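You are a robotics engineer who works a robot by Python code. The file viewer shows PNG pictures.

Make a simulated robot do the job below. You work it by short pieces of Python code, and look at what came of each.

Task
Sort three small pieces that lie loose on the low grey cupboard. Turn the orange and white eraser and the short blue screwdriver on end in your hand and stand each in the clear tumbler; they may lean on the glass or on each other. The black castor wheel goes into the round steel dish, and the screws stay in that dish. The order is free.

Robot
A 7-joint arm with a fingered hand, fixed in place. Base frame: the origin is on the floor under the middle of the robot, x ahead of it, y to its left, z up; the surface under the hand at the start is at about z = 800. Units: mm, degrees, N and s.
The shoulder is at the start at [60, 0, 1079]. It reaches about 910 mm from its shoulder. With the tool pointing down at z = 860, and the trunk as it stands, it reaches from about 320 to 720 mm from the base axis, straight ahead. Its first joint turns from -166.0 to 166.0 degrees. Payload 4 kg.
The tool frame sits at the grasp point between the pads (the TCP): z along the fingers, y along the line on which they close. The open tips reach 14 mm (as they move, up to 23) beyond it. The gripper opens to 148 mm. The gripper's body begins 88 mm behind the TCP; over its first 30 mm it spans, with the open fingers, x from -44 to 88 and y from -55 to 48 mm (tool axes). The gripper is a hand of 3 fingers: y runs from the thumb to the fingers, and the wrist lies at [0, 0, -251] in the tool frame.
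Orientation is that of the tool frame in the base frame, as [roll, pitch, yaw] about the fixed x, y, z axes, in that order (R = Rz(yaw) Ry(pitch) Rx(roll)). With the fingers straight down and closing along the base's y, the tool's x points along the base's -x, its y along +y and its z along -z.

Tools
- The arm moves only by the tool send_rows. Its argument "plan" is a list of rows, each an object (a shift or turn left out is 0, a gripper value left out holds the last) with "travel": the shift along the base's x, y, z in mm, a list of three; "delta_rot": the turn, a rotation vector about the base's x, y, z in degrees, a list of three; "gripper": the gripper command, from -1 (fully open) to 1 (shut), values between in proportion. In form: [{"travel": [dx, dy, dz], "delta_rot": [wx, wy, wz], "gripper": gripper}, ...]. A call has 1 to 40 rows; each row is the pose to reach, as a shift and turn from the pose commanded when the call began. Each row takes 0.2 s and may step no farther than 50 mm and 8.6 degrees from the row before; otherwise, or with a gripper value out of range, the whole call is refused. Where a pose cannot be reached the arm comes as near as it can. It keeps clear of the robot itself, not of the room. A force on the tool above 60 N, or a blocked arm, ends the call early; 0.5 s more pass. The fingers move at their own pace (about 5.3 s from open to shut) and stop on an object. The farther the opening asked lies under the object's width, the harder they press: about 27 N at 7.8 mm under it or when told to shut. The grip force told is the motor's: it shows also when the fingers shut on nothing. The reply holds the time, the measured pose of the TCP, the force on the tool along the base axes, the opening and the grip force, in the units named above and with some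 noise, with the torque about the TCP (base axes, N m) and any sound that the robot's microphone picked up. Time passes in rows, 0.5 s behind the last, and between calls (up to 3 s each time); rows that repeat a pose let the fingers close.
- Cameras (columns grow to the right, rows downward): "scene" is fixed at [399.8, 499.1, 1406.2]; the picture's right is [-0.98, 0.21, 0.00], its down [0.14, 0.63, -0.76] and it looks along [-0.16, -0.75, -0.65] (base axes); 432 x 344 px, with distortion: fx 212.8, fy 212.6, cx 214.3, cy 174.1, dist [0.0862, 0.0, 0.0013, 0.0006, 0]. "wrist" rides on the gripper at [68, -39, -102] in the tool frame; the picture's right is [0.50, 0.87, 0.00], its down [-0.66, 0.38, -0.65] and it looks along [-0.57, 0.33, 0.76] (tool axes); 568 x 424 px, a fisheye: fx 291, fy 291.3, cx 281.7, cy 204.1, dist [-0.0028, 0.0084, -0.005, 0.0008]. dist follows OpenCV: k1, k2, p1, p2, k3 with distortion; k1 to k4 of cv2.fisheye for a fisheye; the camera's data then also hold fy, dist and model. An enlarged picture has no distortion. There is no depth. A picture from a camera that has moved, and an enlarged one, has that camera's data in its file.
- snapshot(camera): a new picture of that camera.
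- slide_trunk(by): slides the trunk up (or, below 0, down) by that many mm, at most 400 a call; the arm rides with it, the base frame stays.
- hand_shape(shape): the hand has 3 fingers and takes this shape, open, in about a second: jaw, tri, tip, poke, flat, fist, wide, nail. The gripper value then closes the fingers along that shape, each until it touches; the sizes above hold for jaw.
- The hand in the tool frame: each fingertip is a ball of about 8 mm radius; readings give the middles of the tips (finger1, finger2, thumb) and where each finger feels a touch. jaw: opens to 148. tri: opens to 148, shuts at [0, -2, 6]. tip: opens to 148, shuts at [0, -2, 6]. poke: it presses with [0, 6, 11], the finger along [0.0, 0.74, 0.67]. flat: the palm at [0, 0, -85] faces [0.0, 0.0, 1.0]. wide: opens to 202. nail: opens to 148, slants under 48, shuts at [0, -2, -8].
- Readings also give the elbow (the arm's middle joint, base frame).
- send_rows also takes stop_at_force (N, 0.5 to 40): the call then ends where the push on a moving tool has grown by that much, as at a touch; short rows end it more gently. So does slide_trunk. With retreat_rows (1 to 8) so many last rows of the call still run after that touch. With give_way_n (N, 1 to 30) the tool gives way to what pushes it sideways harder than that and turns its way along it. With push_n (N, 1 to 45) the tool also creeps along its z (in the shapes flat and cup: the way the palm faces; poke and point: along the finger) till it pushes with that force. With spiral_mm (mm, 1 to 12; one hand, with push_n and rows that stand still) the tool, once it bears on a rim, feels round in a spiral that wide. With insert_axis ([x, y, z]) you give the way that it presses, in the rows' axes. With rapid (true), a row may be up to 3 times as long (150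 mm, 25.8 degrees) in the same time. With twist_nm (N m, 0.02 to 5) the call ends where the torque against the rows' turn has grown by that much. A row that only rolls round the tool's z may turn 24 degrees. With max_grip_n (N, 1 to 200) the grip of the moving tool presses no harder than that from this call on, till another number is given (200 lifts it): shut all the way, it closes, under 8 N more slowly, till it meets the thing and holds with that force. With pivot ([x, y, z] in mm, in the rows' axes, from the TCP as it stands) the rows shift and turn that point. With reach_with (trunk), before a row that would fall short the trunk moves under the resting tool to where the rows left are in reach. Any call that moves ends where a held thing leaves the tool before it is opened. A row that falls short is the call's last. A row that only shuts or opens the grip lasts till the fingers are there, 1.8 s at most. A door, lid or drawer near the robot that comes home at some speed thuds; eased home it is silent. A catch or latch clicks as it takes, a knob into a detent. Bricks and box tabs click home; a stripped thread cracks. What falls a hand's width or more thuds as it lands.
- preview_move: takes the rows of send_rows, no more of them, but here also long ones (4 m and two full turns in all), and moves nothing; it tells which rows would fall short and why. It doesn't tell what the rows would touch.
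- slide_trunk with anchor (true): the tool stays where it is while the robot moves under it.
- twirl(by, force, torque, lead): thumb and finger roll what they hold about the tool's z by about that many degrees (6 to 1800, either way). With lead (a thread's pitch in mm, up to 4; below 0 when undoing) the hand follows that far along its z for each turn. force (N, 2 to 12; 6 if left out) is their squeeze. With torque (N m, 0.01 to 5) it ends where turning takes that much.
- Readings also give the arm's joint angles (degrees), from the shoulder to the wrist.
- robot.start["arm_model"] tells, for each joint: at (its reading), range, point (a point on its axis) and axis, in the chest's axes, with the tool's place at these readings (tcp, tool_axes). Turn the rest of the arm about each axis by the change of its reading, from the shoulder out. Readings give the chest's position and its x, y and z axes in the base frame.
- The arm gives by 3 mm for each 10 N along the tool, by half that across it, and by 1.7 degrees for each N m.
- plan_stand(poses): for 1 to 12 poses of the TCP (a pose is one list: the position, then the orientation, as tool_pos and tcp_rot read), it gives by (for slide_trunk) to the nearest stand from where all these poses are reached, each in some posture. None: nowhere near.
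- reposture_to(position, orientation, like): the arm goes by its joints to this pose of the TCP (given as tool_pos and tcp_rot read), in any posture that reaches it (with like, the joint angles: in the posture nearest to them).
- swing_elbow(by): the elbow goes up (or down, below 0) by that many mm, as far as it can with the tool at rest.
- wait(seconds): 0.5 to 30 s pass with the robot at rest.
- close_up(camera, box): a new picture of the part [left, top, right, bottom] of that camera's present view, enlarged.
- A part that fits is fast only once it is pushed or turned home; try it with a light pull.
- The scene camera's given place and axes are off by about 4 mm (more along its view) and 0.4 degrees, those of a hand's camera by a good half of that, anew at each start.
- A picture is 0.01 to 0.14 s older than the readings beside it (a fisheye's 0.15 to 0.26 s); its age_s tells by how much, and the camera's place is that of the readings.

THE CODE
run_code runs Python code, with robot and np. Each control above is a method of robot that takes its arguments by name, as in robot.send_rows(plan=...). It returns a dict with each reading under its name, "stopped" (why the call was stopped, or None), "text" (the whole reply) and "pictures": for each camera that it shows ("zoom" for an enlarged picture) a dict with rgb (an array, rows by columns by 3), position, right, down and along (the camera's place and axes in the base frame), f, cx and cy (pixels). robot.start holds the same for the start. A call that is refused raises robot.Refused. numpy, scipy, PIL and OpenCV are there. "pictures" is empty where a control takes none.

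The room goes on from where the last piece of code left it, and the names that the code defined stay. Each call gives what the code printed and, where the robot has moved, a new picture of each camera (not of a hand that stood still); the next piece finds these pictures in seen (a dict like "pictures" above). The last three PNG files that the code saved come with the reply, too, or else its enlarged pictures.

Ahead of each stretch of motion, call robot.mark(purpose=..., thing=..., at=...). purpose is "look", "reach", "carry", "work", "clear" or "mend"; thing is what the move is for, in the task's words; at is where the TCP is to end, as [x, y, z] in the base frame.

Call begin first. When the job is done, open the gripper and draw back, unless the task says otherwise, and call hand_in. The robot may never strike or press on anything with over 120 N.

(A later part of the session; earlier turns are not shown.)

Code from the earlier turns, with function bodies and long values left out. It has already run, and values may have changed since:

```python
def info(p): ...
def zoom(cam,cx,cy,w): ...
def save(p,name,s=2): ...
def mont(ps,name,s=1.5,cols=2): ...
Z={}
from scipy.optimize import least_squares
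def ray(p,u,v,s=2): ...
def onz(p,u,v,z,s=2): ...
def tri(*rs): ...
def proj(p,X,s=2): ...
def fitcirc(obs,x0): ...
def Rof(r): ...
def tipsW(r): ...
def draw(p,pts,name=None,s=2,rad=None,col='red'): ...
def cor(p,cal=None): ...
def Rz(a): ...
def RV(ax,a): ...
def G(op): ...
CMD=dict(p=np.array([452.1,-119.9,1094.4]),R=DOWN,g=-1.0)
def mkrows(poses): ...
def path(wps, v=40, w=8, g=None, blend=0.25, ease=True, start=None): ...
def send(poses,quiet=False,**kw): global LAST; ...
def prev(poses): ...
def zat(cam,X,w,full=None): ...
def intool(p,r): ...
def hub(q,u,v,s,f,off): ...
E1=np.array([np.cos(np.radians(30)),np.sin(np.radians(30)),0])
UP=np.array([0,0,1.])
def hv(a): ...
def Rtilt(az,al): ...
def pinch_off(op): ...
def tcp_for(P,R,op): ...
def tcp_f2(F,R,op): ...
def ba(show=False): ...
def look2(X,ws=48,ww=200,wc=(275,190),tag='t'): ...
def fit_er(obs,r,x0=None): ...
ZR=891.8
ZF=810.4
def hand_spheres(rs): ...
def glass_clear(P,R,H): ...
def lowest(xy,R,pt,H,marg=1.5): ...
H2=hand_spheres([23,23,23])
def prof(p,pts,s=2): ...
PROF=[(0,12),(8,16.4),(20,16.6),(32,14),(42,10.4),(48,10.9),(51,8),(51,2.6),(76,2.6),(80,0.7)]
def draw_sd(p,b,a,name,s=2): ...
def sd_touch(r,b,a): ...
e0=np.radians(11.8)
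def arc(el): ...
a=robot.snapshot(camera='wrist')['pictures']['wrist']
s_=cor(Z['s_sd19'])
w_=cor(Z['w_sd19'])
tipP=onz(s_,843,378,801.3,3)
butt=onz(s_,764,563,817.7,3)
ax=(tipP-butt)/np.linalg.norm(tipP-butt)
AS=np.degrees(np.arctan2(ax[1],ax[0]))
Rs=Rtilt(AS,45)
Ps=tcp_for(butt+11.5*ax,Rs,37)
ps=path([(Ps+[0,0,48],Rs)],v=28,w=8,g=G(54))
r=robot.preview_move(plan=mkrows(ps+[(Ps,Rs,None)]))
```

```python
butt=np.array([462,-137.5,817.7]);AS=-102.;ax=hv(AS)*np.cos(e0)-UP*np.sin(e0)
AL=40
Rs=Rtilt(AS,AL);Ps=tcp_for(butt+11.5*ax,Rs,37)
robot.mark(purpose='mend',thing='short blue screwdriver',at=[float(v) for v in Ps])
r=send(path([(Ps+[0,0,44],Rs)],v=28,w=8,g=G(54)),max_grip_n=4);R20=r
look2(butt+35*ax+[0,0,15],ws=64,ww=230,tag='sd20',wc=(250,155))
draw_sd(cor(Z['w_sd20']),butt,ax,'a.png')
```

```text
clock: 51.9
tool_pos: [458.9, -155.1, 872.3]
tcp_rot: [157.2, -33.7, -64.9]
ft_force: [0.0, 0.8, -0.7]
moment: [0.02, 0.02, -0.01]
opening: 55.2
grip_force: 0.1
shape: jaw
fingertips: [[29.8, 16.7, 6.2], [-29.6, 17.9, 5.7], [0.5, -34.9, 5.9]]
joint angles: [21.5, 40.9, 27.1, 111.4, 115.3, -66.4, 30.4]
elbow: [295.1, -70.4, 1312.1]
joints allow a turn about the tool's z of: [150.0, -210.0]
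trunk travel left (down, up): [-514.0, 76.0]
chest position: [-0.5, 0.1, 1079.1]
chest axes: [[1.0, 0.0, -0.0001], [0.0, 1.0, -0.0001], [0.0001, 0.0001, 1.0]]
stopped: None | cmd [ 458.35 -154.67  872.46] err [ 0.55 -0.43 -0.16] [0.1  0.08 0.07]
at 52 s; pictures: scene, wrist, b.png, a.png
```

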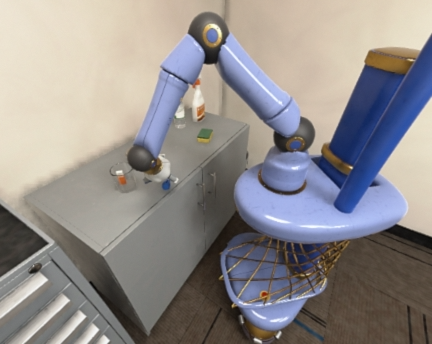

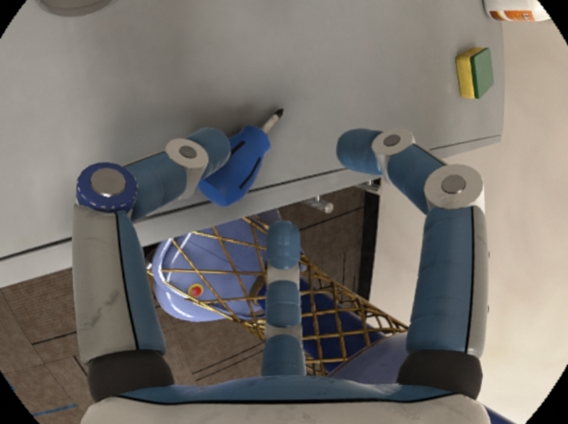

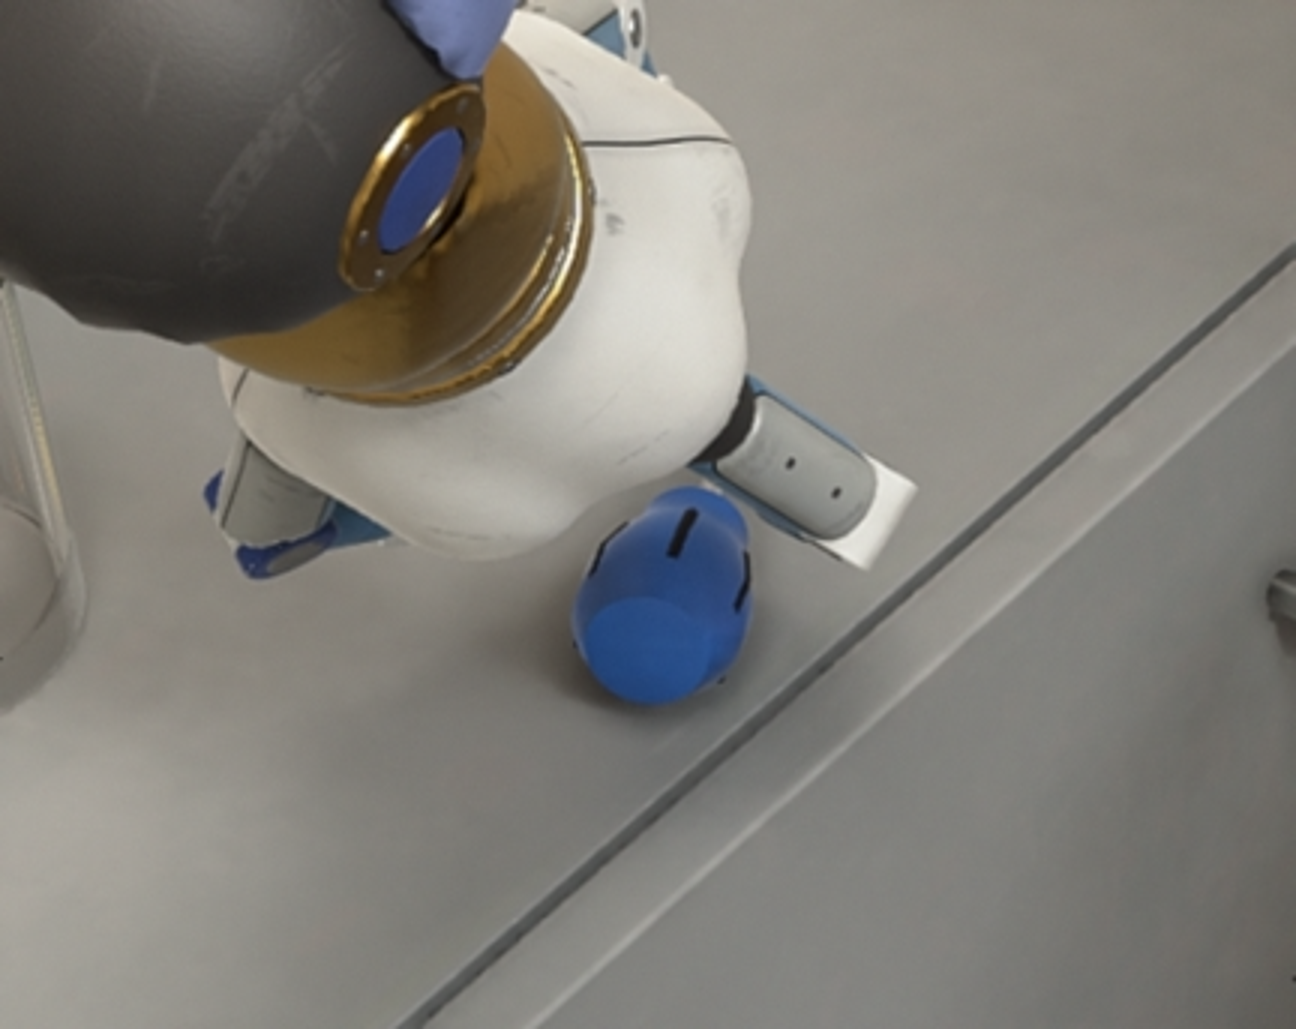

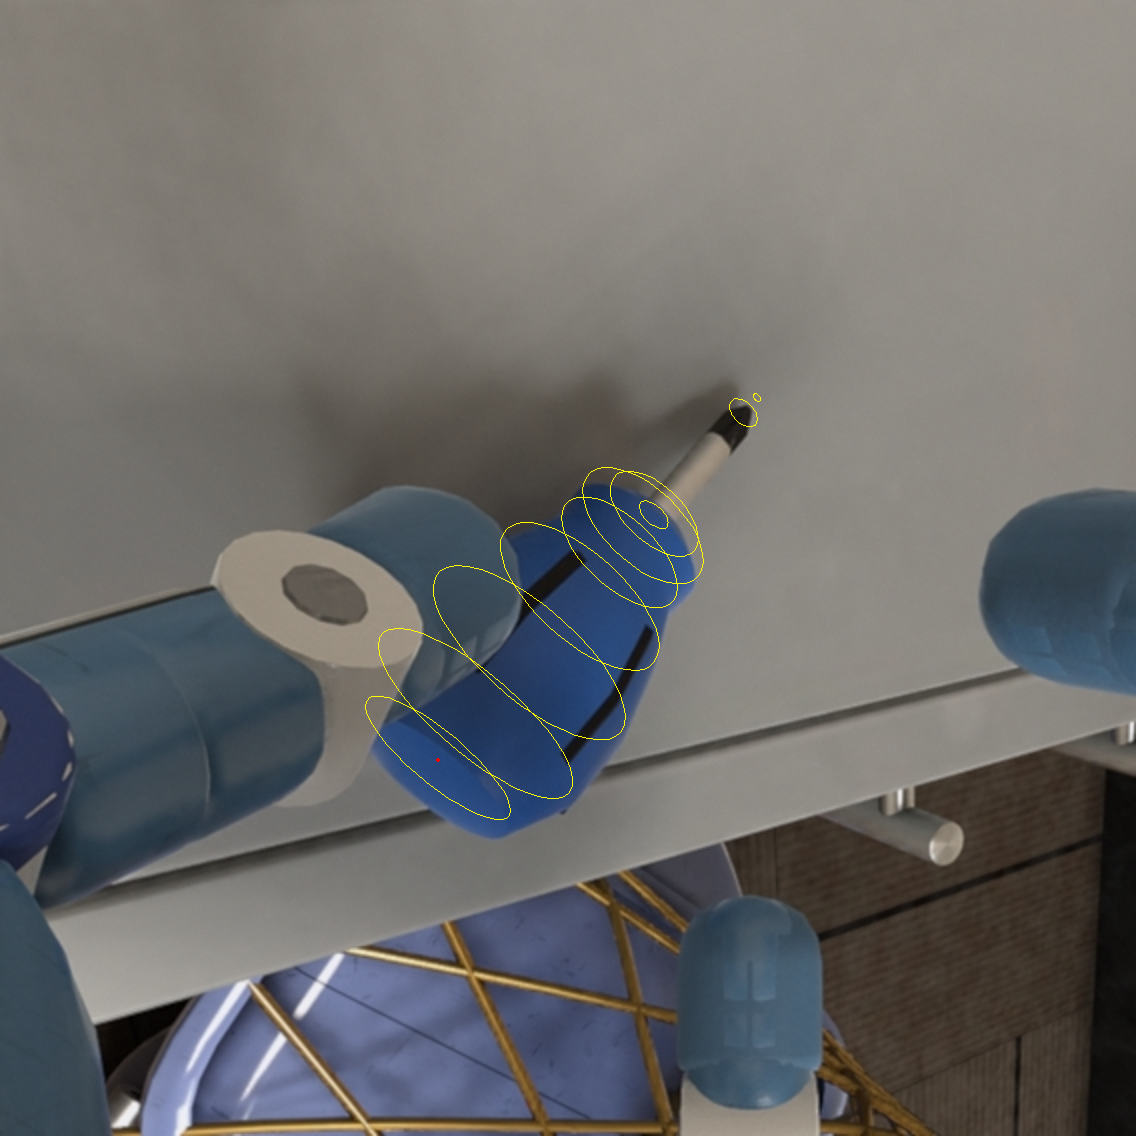

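```python
w_=cor(Z['w_sd20'])
tipP=onz(w_,748,406,801.3);butt=onz(w_,428,777,817.7);print(tipP,butt,np.linalg.norm(tipP-butt))
ax=(tipP-butt)/np.linalg.norm(tipP-butt);AS=np.degrees(np.arctan2(ax[1],ax[0]));print(AS)
Rs=Rtilt(AS,30);Pc=butt+13.5*ax+[0,0,-0.9]
Ps=tcp_for(Pc,Rs,37)+[-0.4,0.3,0.2]
robot.mark(purpose='mend',thing='short blue screwdriver',at=[float(v) for v in Ps])
r=send(path([(Ps,Rs)],v=14,g=G(48)),quiet=True)
err=np.array(r['tool_pos'])-tcp_for(Pc,Rs,37);print('pinch error',err)
if abs(err[2])<1.0 and np.linalg.norm(err)<2.2: ps=[(Ps,Rs,1.0)]
else: ps=[(Ps-err,Rs,G(44)),(Ps-err,Rs,1.0)]
r=send(ps,max_grip_n=2.0);R21=r
sd_touch(r,butt,ax)
look2(butt+35*ax,ws=64,ww=240,tag='sd21',wc=(285,175))
draw_sd(cor(Z['w_sd21']),butt,ax,'a.png')
```

```text
[ 446.15 -212.02  801.3 ] [ 461.78 -134.88  817.7 ] 80.39787471412646
-101.4550707198838
stopped: None | cmd [ 457.08 -155.84  826.07] err [-0.98  0.64 -0.87] [ 0.02  0.1  -0.18]
pinch error [-1.38  0.94 -0.67]
clock: 54.6
tool_pos: [456.3, -154.9, 825.5]
tcp_rot: [163.8, -25.6, -67.9]
ft_force: [0.1, 0.0, 0.0]
mean force: [0.17, 0.13, -0.09]
moment: [-0.01, -0.03, -0.02]
opening: 30.0
grip_force: 2.9
shape: jaw
fingertips: [[18.2, 9.8, 6.3], [-21.9, 14.1, 6.2], [-0.3, -22.4, 5.2]]
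touch: [[13.3, 8.5, 8.9], [-16.9, 10.0, 3.9], [-0.8, -17.5, 3.7]]
joint angles: [26.9, 43.6, 27.7, 112.9, 114.8, -55.5, 28.8]
elbow: [296.2, -98.2, 1300.7]
joints allow a turn about the tool's z of: [180.0, -200.0]
trunk travel left (down, up): [-514.0, 76.0]
chest position: [-0.5, 0.0, 1079.1]
chest axes: [[1.0, 0.0, -0.0001], [0.0, 1.0, 0.0], [0.0001, 0.0, 1.0]]
stopped: None | cmd [ 457.08 -155.84  826.07] err [-0.78  0.94 -0.57] [ 0.02  0.1  -0.18]
touch s,lat,up 36.3712227898561 -2.1654704149788895 15.727646450257199
touch s,lat,up 14.037804444528856 -18.50407403134521 2.5534877720013456
touch s,lat,up 14.157119746132025 13.36170893824754 2.7935702445303554
at 55 s; pictures: scene, wrist, b.png, a.png
```

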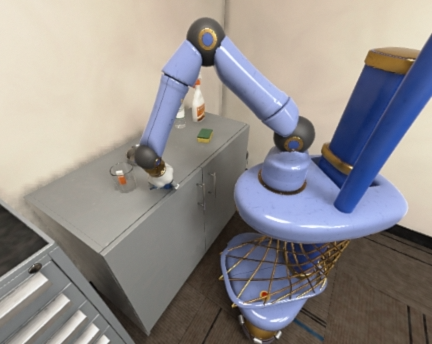

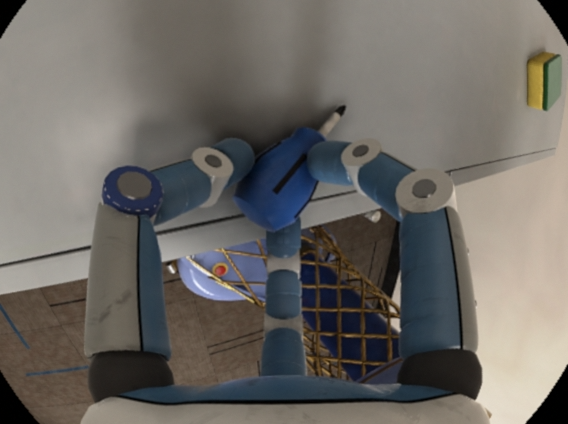

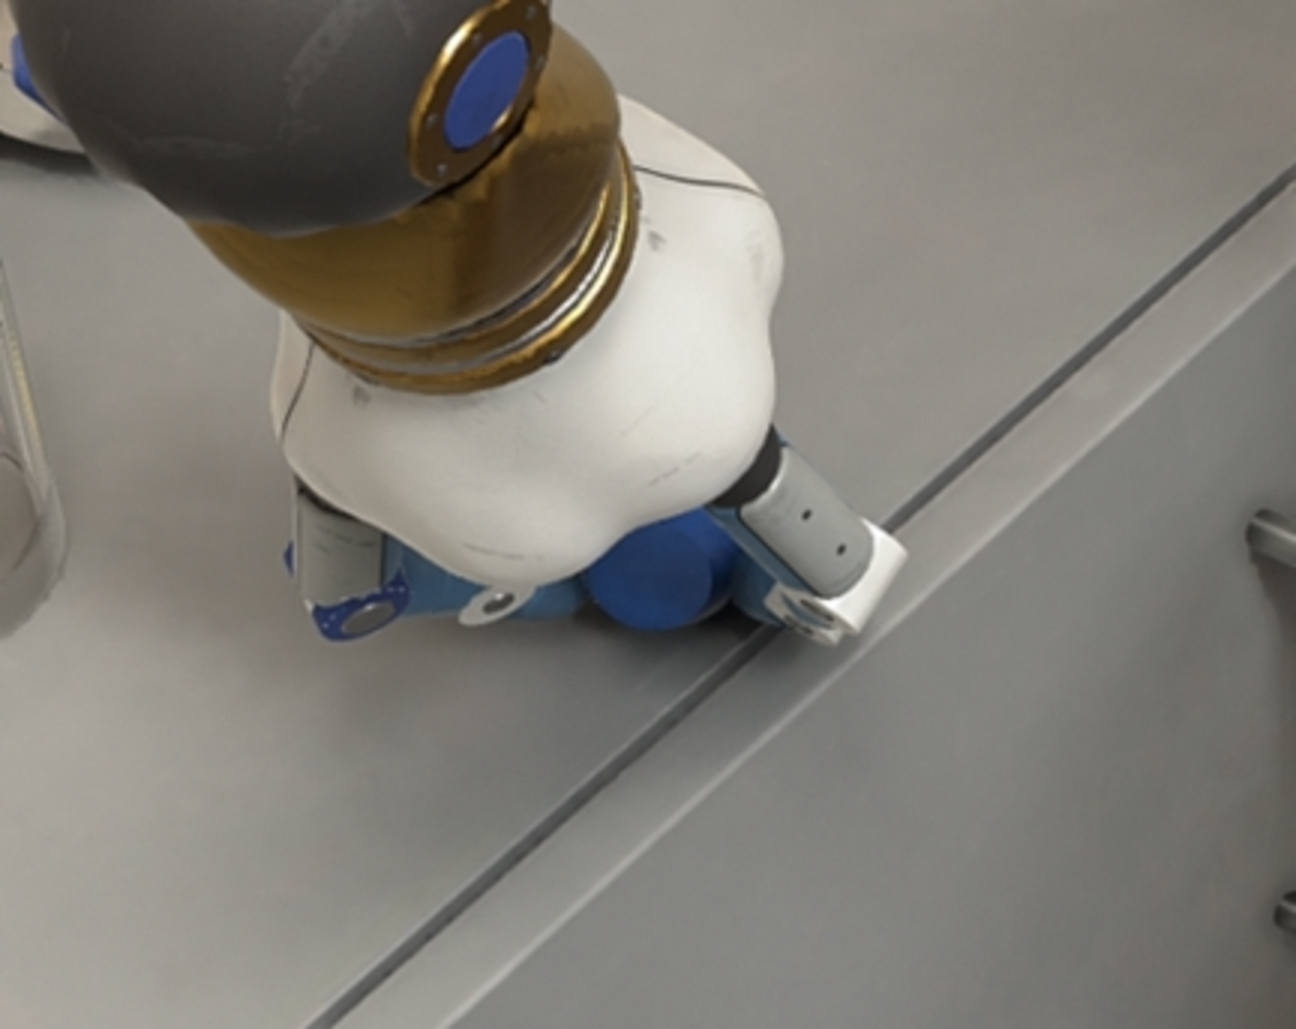

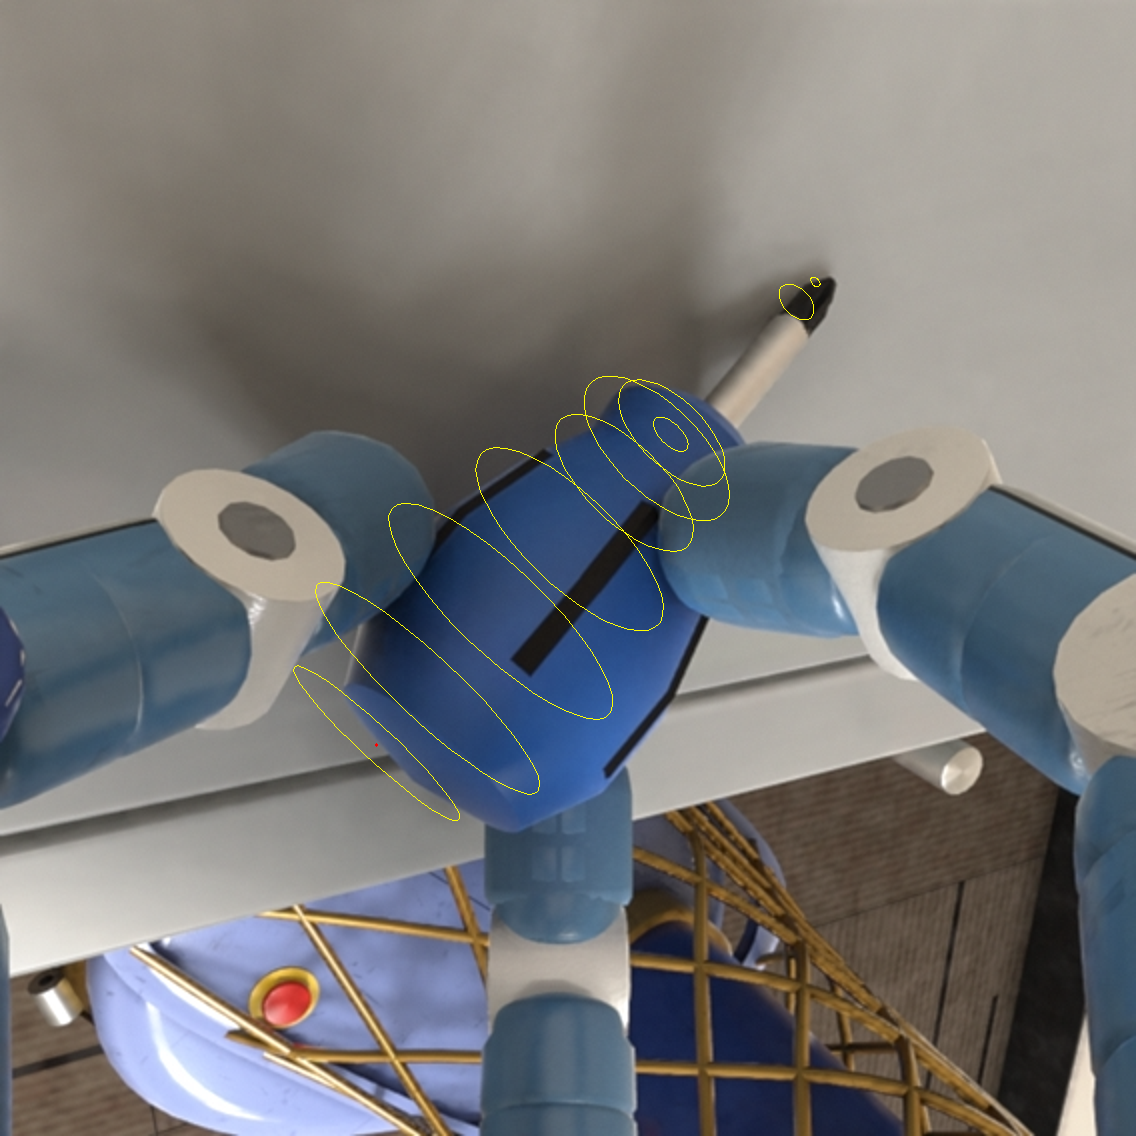

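```python
pin2=np.array([-8.9,-3.8,3.8])
def atpin(X,R): return (np.array(X,float)-R.apply(pin2),R)
X0=CMD['p']+CMD['R'].apply(pin2);print(X0)
wps=[atpin(X0+[0,-2,12],Rs),atpin([464,-200,834],Rtilt(-95,45)),atpin([468,-222,838],Rtilt(-90,66))]
ps=path(wps,v=14,w=5.5,g=1.0)
print(len(ps),min((R.apply(H2[:,:3])+p)[:,2].min() for p,R,_ in ps))
pv=robot.preview_move(plan=mkrows(ps));print(pv['text'])
if 'every row is in reach' in pv['text']:
    robot.mark(purpose='work',thing='short blue screwdriver',at=[float(v) for v in ps[-1][0]])
    r=send(ps);R22=r
    look2([468,-250,830],ws=64,ww=240,tag='sd22',wc=(275,175))
```

```text
[ 457.22 -149.32  817.97]
10 811.9724361118845
every row is in reach
fingertips at the last pose, as now bent (base frame): [[470.0, -236.0, 865.0], [446.0, -223.0, 835.0], [489.0, -223.0, 836.0]]
clock: 57.0
tool_pos: [470.3, -222.4, 848.1]
tcp_rot: [131.5, -52.2, -35.0]
ft_force: [0.5, -0.2, -0.9]
moment: [-0.01, -0.05, 0.0]
opening: 27.9
grip_force: 2.1
shape: jaw
fingertips: [[17.8, 10.2, 6.1], [-20.9, 12.1, 5.2], [-0.4, -21.9, 6.0]]
touch: [[11.3, 6.1, 6.9], [-15.7, 9.1, 5.3], [0.1, -15.5, 4.6]]
joint angles: [10.2, 53.8, 13.2, 112.2, 91.3, -76.5, 44.3]
elbow: [346.4, -45.7, 1249.7]
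joints allow a turn about the tool's z of: [120.0, -210.0]
trunk travel left (down, up): [-514.0, 76.0]
chest position: [-0.5, 0.1, 1079.0]
chest axes: [[1.0, 0.0, -0.0001], [0.0, 1.0, -0.0001], [0.0001, 0.0001, 1.0]]
stopped: None | cmd [ 469.16 -222.44  848.32] err [ 1.14  0.04 -0.22] [-0.04  0.14  0.02]
at 57 s; pictures: scene, wrist, a.png, b.png
```

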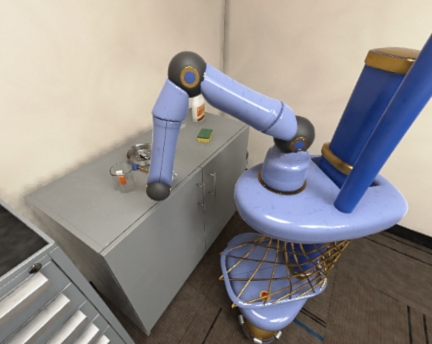

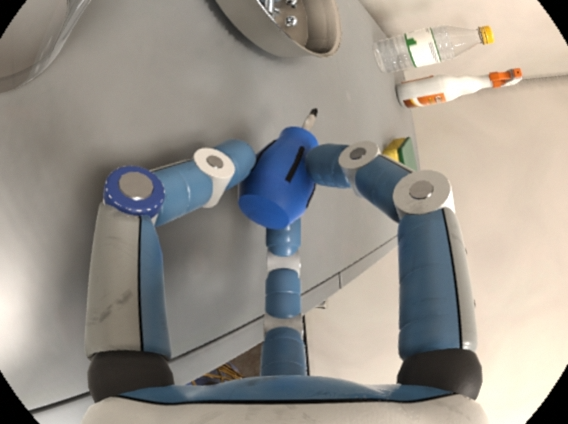

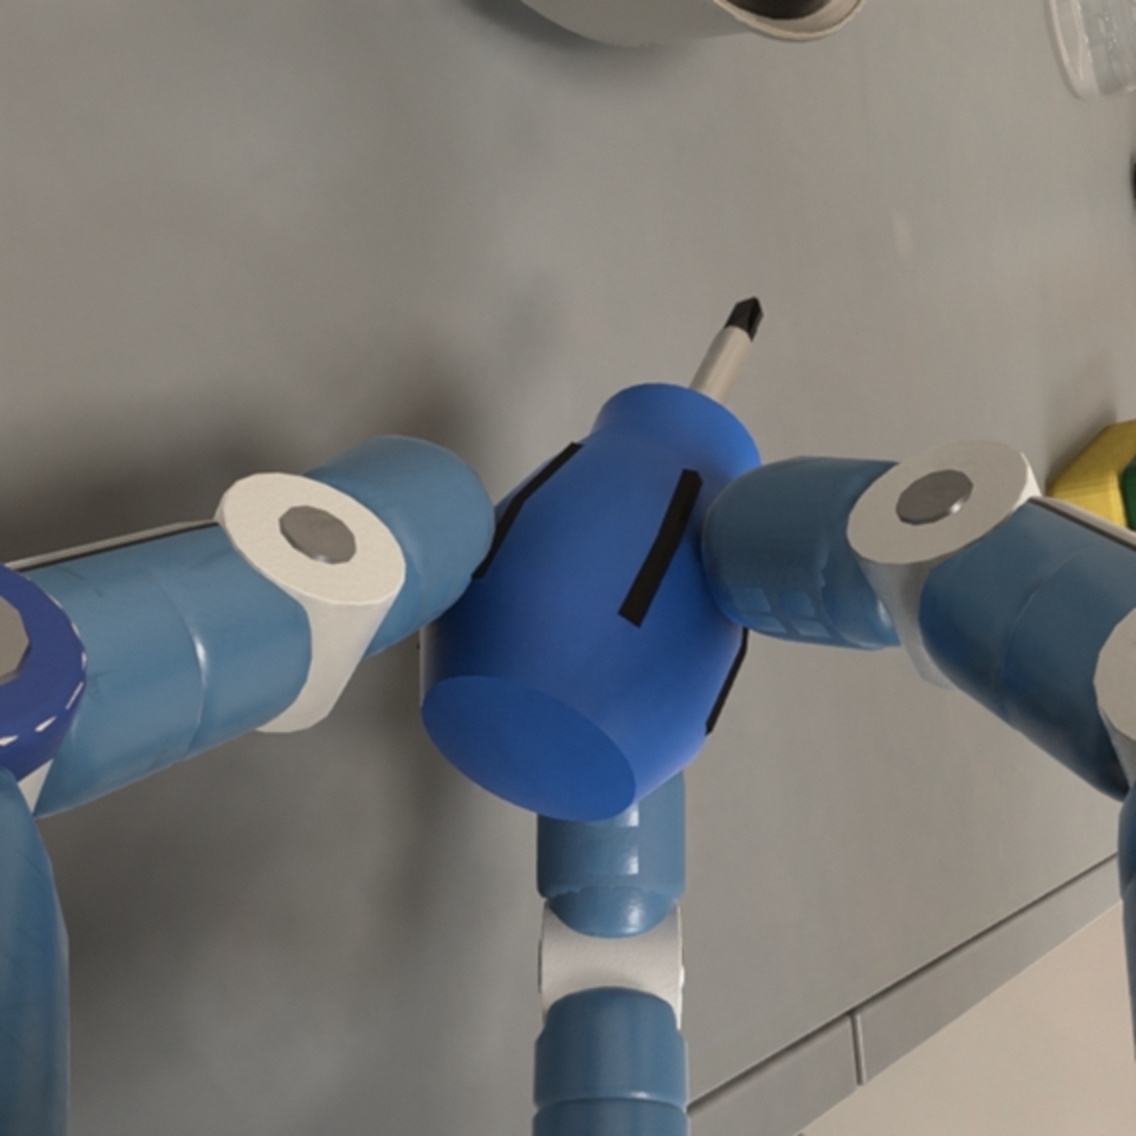

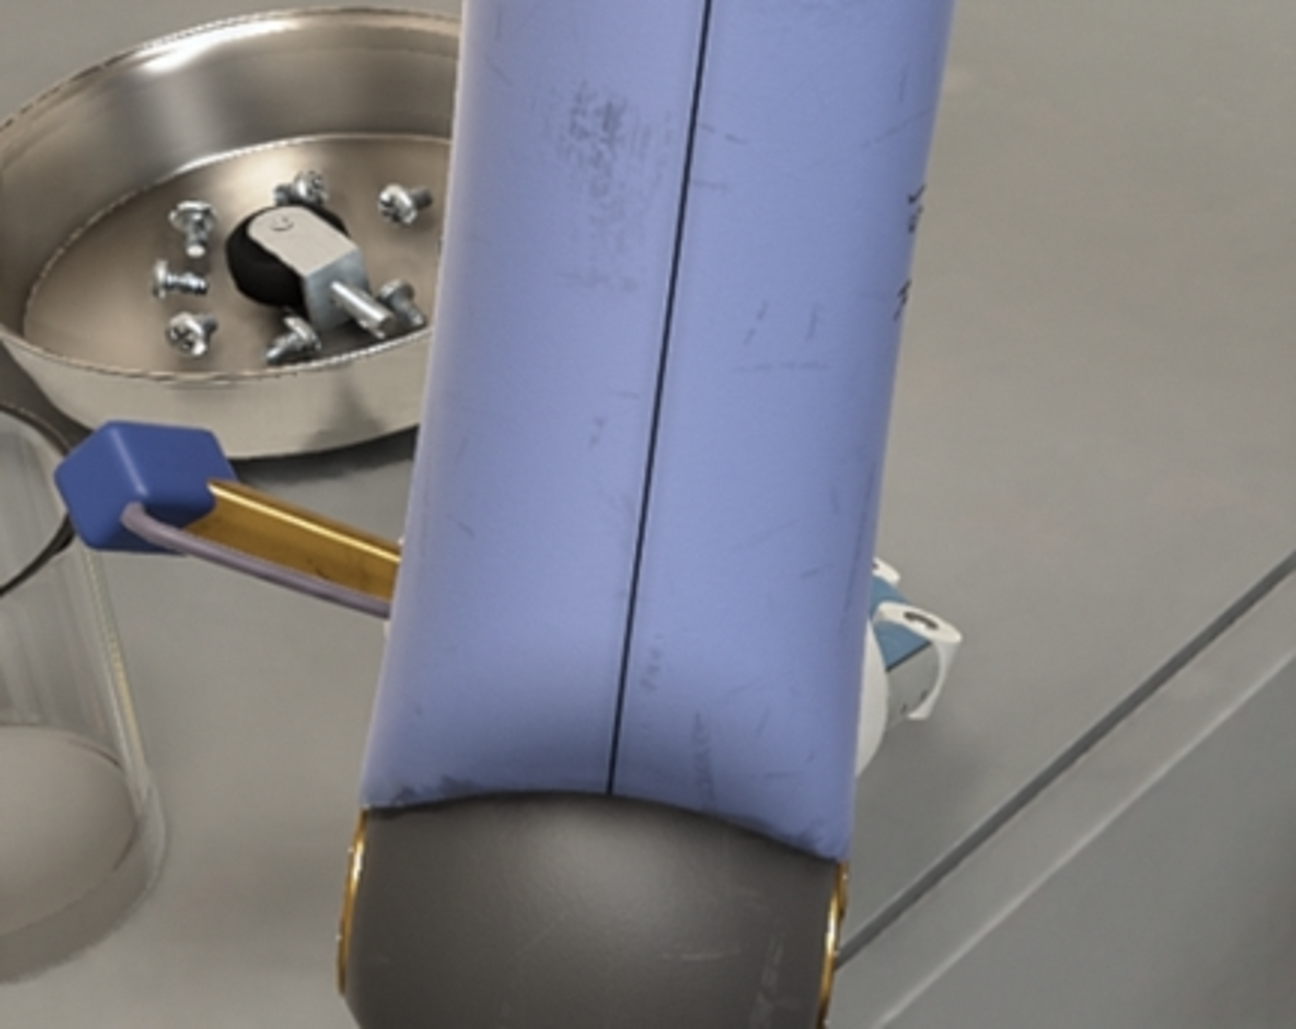

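```python
def fit_sd(r,obs,b0,a0):
    # obs: (key, scale, tip pixel, butt rim pixels, collar rim pixels)
    Rt=Rof(r);Pt=np.array(r['tool_pos'])
    def res(x):
        b=x[:3];a=x[3:6]/np.linalg.norm(x[3:6]);out=[np.linalg.norm(x[3:6])-1]+list(x[6:]/2.0)
        for k,s,tp,br,cr in obs:
            p=cor(Z[k]);bb=b+(x[6:] if k[0]=='s' else 0)
            if tp is not None:
                o,d=ray(p,*tp,s);out+=list(np.cross(bb+80.3*a-o,d)/0.3)
            for pts,s0,r0 in((br,0,12.0),(cr,48.3,10.9)):
                for q in pts:
                    o,d=ray(p,*q,s);c=bb+s0*a;X=o+d*((c-o)@a)/(d@a);out.append((np.linalg.norm(X-c)-r0)/0.3)
        return out
    s=least_squares(res,np.r_[b0,a0,0,0,0]);b=s.x[:3];a=s.x[3:6]/np.linalg.norm(s.x[3:6])
    bt=Rt.inv().apply(b-Pt);at=Rt.inv().apply(a)
    print('cost',round(s.cost,1),'butt',b,'tip',b+80.3*a,'tilt',np.degrees(np.arccos(-a[2])).round(1),'sceneoff',s.x[6:])
    print('tool: butt',bt,'axis',at,'beta',np.degrees(np.arctan2(at@E1,at[2])).round(1),'side',np.degrees(np.arcsin(at@np.cross(UP,E1))).round(1))
    for t in r.get('touch',[]):
        if t is not None: X=np.array(t)-bt;print(' touch s',(X@at).round(1),'r',np.linalg.norm(np.cross(X,at)).round(1))
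    return bt,at
bt,at=fit_sd(R22,[('w_sd22',2,(753,299),[(422,707),(445,680),(490,675),(550,692),(600,728),(635,783),(620,813),(580,821),(520,805),(460,768)],[(597,416),(615,394),(655,383),(700,392),(740,423),(759,458)])],np.array([468,-208,842.]),hv(-90))
```

```text
cost 8.3 butt [ 466.74 -210.76  842.18] tip [ 468.63 -291.02  843.44] tilt 90.9 sceneoff [ 0. -0.  0.]
tool: butt [-10.56  -2.01  -8.23] axis [0.38 0.19 0.91] beta 24.9 side -1.3
 touch s 23.5 r 14.9
 touch s 12.5 r 13.3
 touch s 13.1 r 17.0
at 57 s; pictures: none, as the robot has not moved
```

```python
AZ2=-40;t2=hv(AZ2);l2=hv(AZ2+90)
Rq=Rtilt(AZ2,-12)
tip_t=bt+80.3*at
def attip(X,R): return (np.array(X,float)-R.apply(tip_t),R)
GC=np.array([611,-194.3])
Xt=np.r_[GC-4*t2[:2],905]
wps=[atpin([482,-215,925],Rtilt(-72,36)),atpin([535,-198,990],Rtilt(-52,6)),attip(Xt,Rq)]
ps=path(wps,v=26,w=7,g=1.0)
HS=np.vstack([hand_spheres([21,24,22]),[(*(bt+s0*at),r0) for s0,r0 in PROF],[(72,-41,-112,22),(0,0,-110,55)]])
print(len(ps),[round(glass_clear(p,R,HS)) for p,R,_ in ps],min(((R.apply(HS[:,:3])+p)[:,2]-HS[:,3]).min() for p,R,_ in ps))
pv=robot.preview_move(plan=mkrows(ps));print(pv['text'])
if 'every row is in reach' in pv['text'] and min(glass_clear(p,R,HS) for p,R,_ in ps)>8:
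    robot.mark(purpose='carry',thing='short blue screwdriver',at=[float(v) for v in ps[-1][0]-[0,0,66]])
    r=send(ps,max_grip_n=4.5);R23=r
    look2([605,-190,915],ws=80,ww=260,tag='sd23',wc=(290,165))
```

```text
15 [47, 47, 46, 51, 58, 59, 60, 62, 55, 48, 39, 30, 25, 32, 34] 829.9871119143577
every row is in reach
fingertips at the last pose, as now bent (base frame): [[616.0, -196.0, 963.0], [578.0, -192.0, 970.0], [605.0, -162.0, 970.0]]
clock: 60.5
tool_pos: [603.1, -184.1, 974.1]
tcp_rot: [-173.8, 10.4, -9.2]
ft_force: [-0.6, -0.3, -0.1]
moment: [0.0, 0.04, 0.02]
opening: 29.1
grip_force: 4.6
shape: jaw
fingertips: [[16.0, 9.5, 5.9], [-20.3, 11.8, 5.5], [0.5, -21.8, 5.1]]
touch: [[10.9, 7.2, 6.2], [-16.4, 9.4, 5.2], [-0.4, -16.6, 4.6]]
joint angles: [37.3, 62.0, 49.0, 44.8, 145.1, -95.6, -85.2]
elbow: [323.3, -166.6, 1217.8]
joints allow a turn about the tool's z of: [260.0, -90.0]
trunk travel left (down, up): [-514.0, 76.0]
chest position: [-0.4, 0.0, 1079.4]
chest axes: [[1.0, -0.0001, -0.0002], [0.0001, 1.0, 0.0], [0.0002, 0.0, 1.0]]
stopped: None | cmd [ 601.62 -184.23  973.1 ] err [1.48 0.13 1.  ] [0.13 0.01 0.22]
at 60 s; pictures: scene, wrist, a.png, b.png
```

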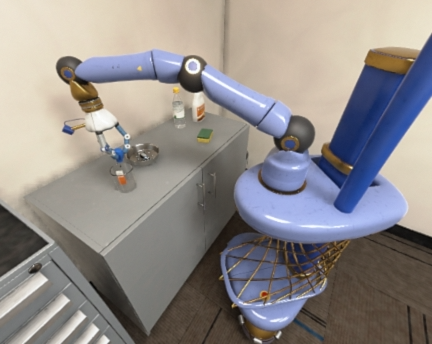

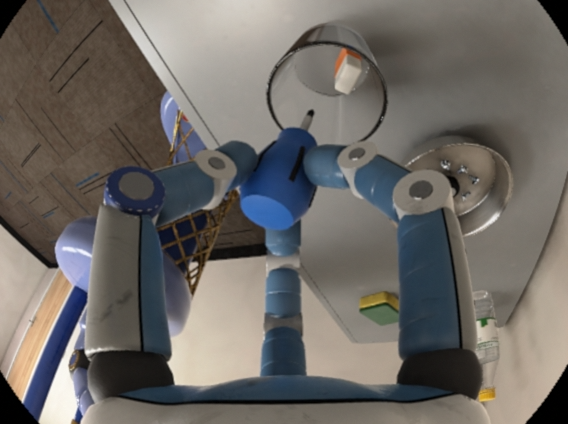

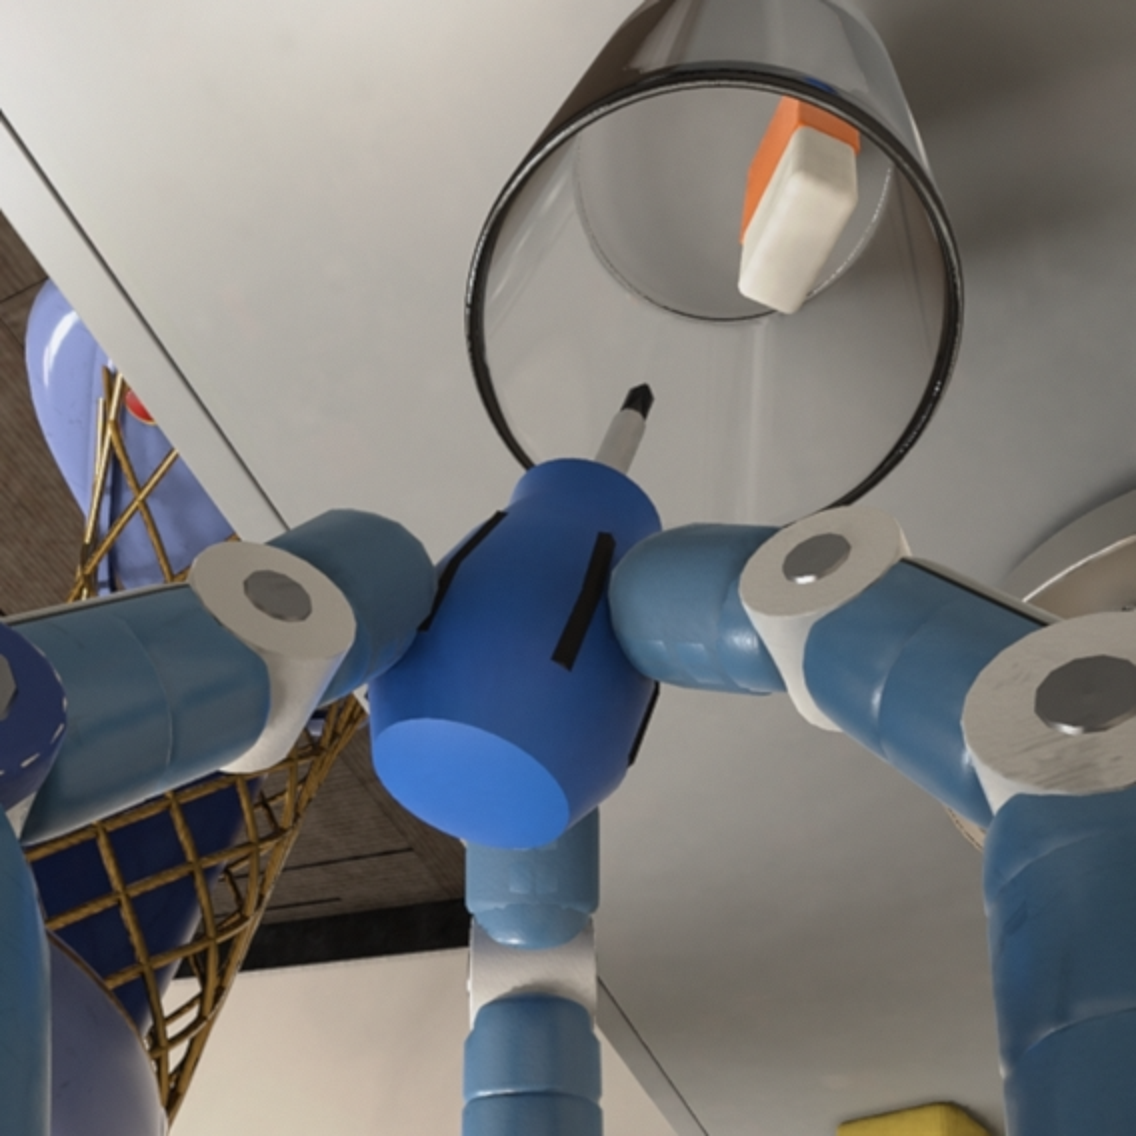

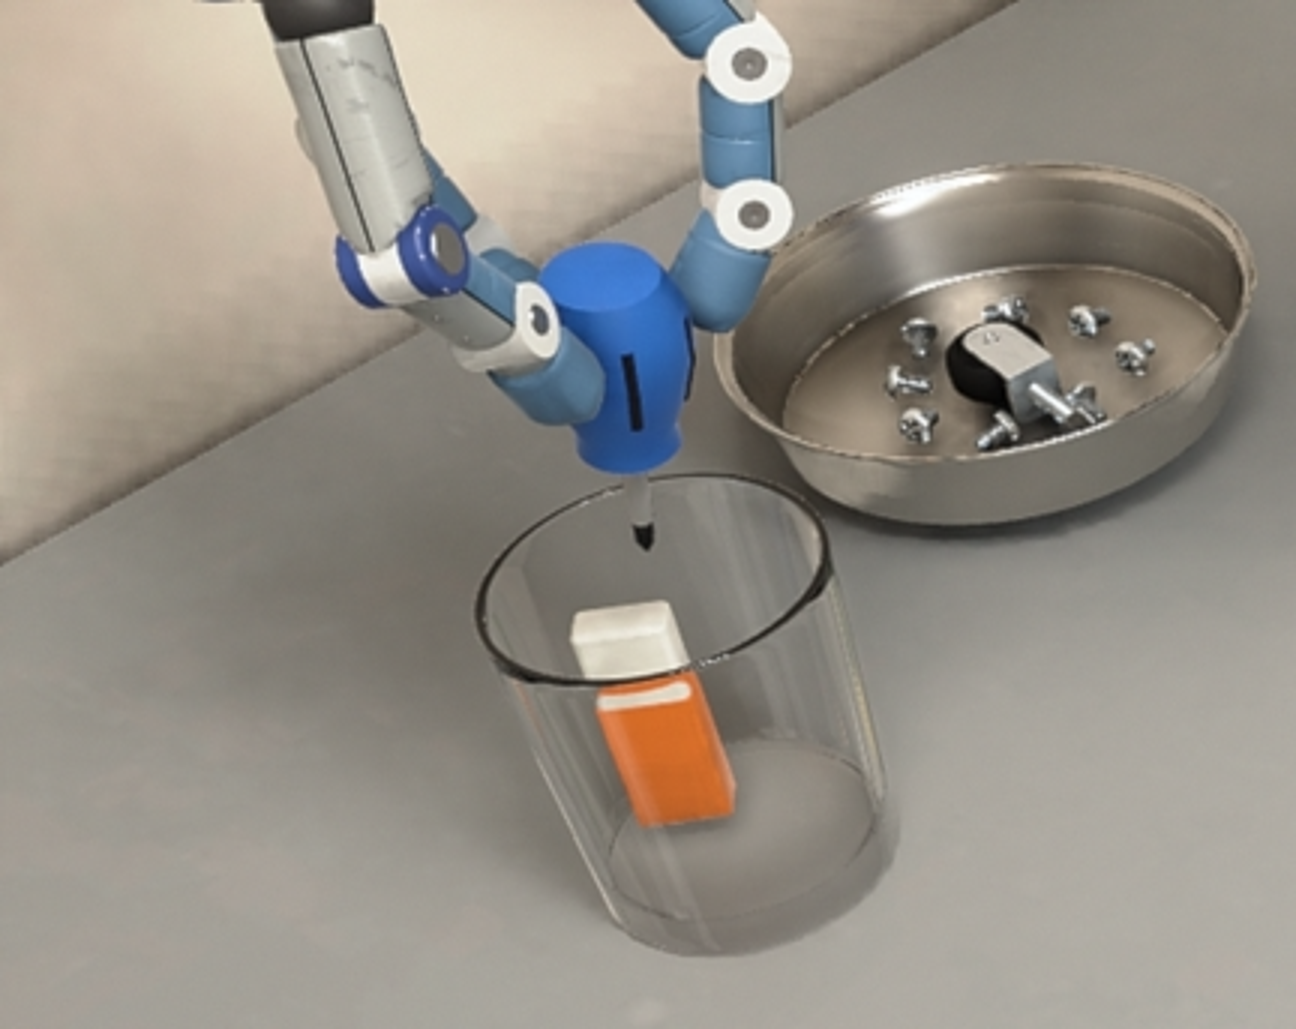

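```python
bt,at=fit_sd(R23,[('w_sd23',2,(644,385),[(372,748),(392,724),(430,718),(485,731),(535,762),(568,815),(555,841),(520,848),(460,835),(405,800)],[(511,498),(528,470),(570,458),(615,468),(650,497),(662,528)]),
 ('s_sd23',3,(647,549),[(541,277),(565,251),(610,242),(650,251),(664,272),(645,298),(595,311),(555,301)],[(578,445),(595,467),(625,473),(660,464),(681,442)])],Rof(R23).apply(bt)+R23['tool_pos'],Rof(R23).apply(at))
w_=cor(Z['w_sd23'])
rim23=[(473,315),(495,210),(560,130),(640,86),(715,74),(820,92),(900,150),(948,240),(955,310),(935,395),(880,470),(510,440)]
P=np.array([onz(w_,a,b,ZR) for a,b in rim23]);gc=least_squares(lambda q:np.hypot(P[:,0]-q[0],P[:,1]-q[1])-q[2],[600,-200,40]).x;print(gc)
ET=np.array([onz(w_,*a,871) for a in((737,292),(794,315),(843,188),(790,168))]);print(ET[:,:2]-gc[:2])
GC=gc[:2]
Hh=hand_spheres([19,23.5,22]);Ho=hand_spheres([26.5,26.5,26.5])
tip_t=bt+80.3*at
for al in(-10,-13,-16):
  R=Rtilt(AZ2,al);a=R.apply(at)
  for off in (0,2,4,6):
    z1=None
    for z in np.arange(870,812,-0.5):
        P=np.r_[GC-off*t2[:2],z]-R.apply(tip_t)
        if glass_clear(P,R,Hh)<1.2 or glass_clear(P,R,Ho)<0.3: z1=z+0.5;break
    cl=min(np.hypot(*((np.r_[GC-off*t2[:2],0]-a*(80.3-s0))[:2]-ET[0,:2]))-r0 for s0,r0 in PROF if s0>=20)
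    print(al,'lean',np.degrees(np.arccos(-a[2])).round(1),'off',off,'drop',z1-ZF,'to eraser',cl.round(1),'bulb off',np.hypot(*(-off*t2-a*72)[:2]).round(1))
```

```text
cost 29.7 butt [ 594.24 -180.92  981.86] tip [ 606.97 -188.13  902.91] tilt 10.5 sceneoff [ 3.12 -3.32 -0.83]
tool: butt [-10.5   -2.36  -5.74] axis [0.35 0.16 0.92] beta 22.4 side -1.8
 touch s 20.0 r 17.1
 touch s 10.0 r 13.9
 touch s 10.7 r 17.2
[ 612.46 -194.48   38.4 ]
[[  1.1   -4.4 ]
 [  1.64 -15.29]
 [ 23.04 -11.75]
 [ 22.3   -2.59]]
-10 lean 12.5 off 0 drop 26.600000000000023 to eraser -0.1 bulb off 15.6
-10 lean 12.5 off 2 drop 26.600000000000023 to eraser 1.8 bulb off 17.6
-10 lean 12.5 off 4 drop 27.100000000000023 to eraser 3.8 bulb off 19.6
-10 lean 12.5 off 6 drop 27.600000000000023 to eraser 5.8 bulb off 21.6
-13 lean 9.6 off 0 drop 26.100000000000023 to eraser -3.0 bulb off 12.0
-13 lean 9.6 off 2 drop 25.100000000000023 to eraser -1.0 bulb off 14.0
-13 lean 9.6 off 4 drop 25.600000000000023 to eraser 1.0 bulb off 15.9
-13 lean 9.6 off 6 drop 25.600000000000023 to eraser 3.0 bulb off 17.9
-16 lean 6.7 off 0 drop 29.600000000000023 to eraser -6.1 bulb off 8.4
-16 lean 6.7 off 2 drop 28.600000000000023 to eraser -4.2 bulb off 10.3
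-16 lean 6.7 off 4 drop 27.600000000000023 to eraser -2.2 bulb off 12.3
-16 lean 6.7 off 6 drop 26.100000000000023 to eraser -0.2 bulb off 14.2
at 60 s; pictures: none, as the robot has not moved
```

```python
GC=np.array([611.8,-194.4])
Rq2=Rtilt(AZ2,-11)
Pq,_=attip(np.r_[GC+4*hv(132)[:2],837.5],Rq2);Pq=Pq-[0.7,0,0.6]
robot.mark(purpose='carry',thing='short blue screwdriver',at=[float(v) for v in Pq])
r=send(path([(Pq,Rq2)],v=5.5,g=1.0),stop_at_force=2);R24=r
print('tip',Rof(r).apply(tip_t)+r['tool_pos']-np.r_[GC,ZF],'clear',glass_clear(np.array(r['tool_pos']),Rof(r),Hh),glass_clear(np.array(r['tool_pos']),Rof(r),Ho))
look2([608,-192,865],ws=64,ww=260,tag='sd24',wc=(300,155))
```

```text
clock: 63.8
tool_pos: [603.3, -186.4, 908.0]
tcp_rot: [-174.5, 9.6, -9.4]
ft_force: [0.0, 0.3, -0.1]
moment: [0.01, 0.0, -0.01]
opening: 29.1
grip_force: 4.8
shape: jaw
fingertips: [[16.0, 9.5, 5.9], [-20.3, 11.8, 5.5], [0.5, -21.8, 5.1]]
touch: [[11.7, 6.5, 5.9], [-15.6, 8.9, 4.8], [-0.7, -16.0, 5.2]]
joint angles: [39.5, 64.8, 48.2, 52.6, 142.9, -85.9, -83.2]
elbow: [320.5, -180.4, 1201.0]
joints allow a turn about the tool's z of: [260.0, -90.0]
trunk travel left (down, up): [-514.0, 76.0]
chest position: [-0.4, 0.0, 1079.4]
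chest axes: [[1.0, 0.0, -0.0001], [0.0, 1.0, 0.0], [0.0001, 0.0, 1.0]]
stopped: None | cmd [ 603.61 -186.42  907.97] err [-0.31  0.02  0.03] [-0.04  0.1   0.15]
tip [-3.79  2.96 26.52] clear 1.3792386187587677 0.7217845762254571
at 64 s; pictures: scene, wrist, a.png, b.png
```

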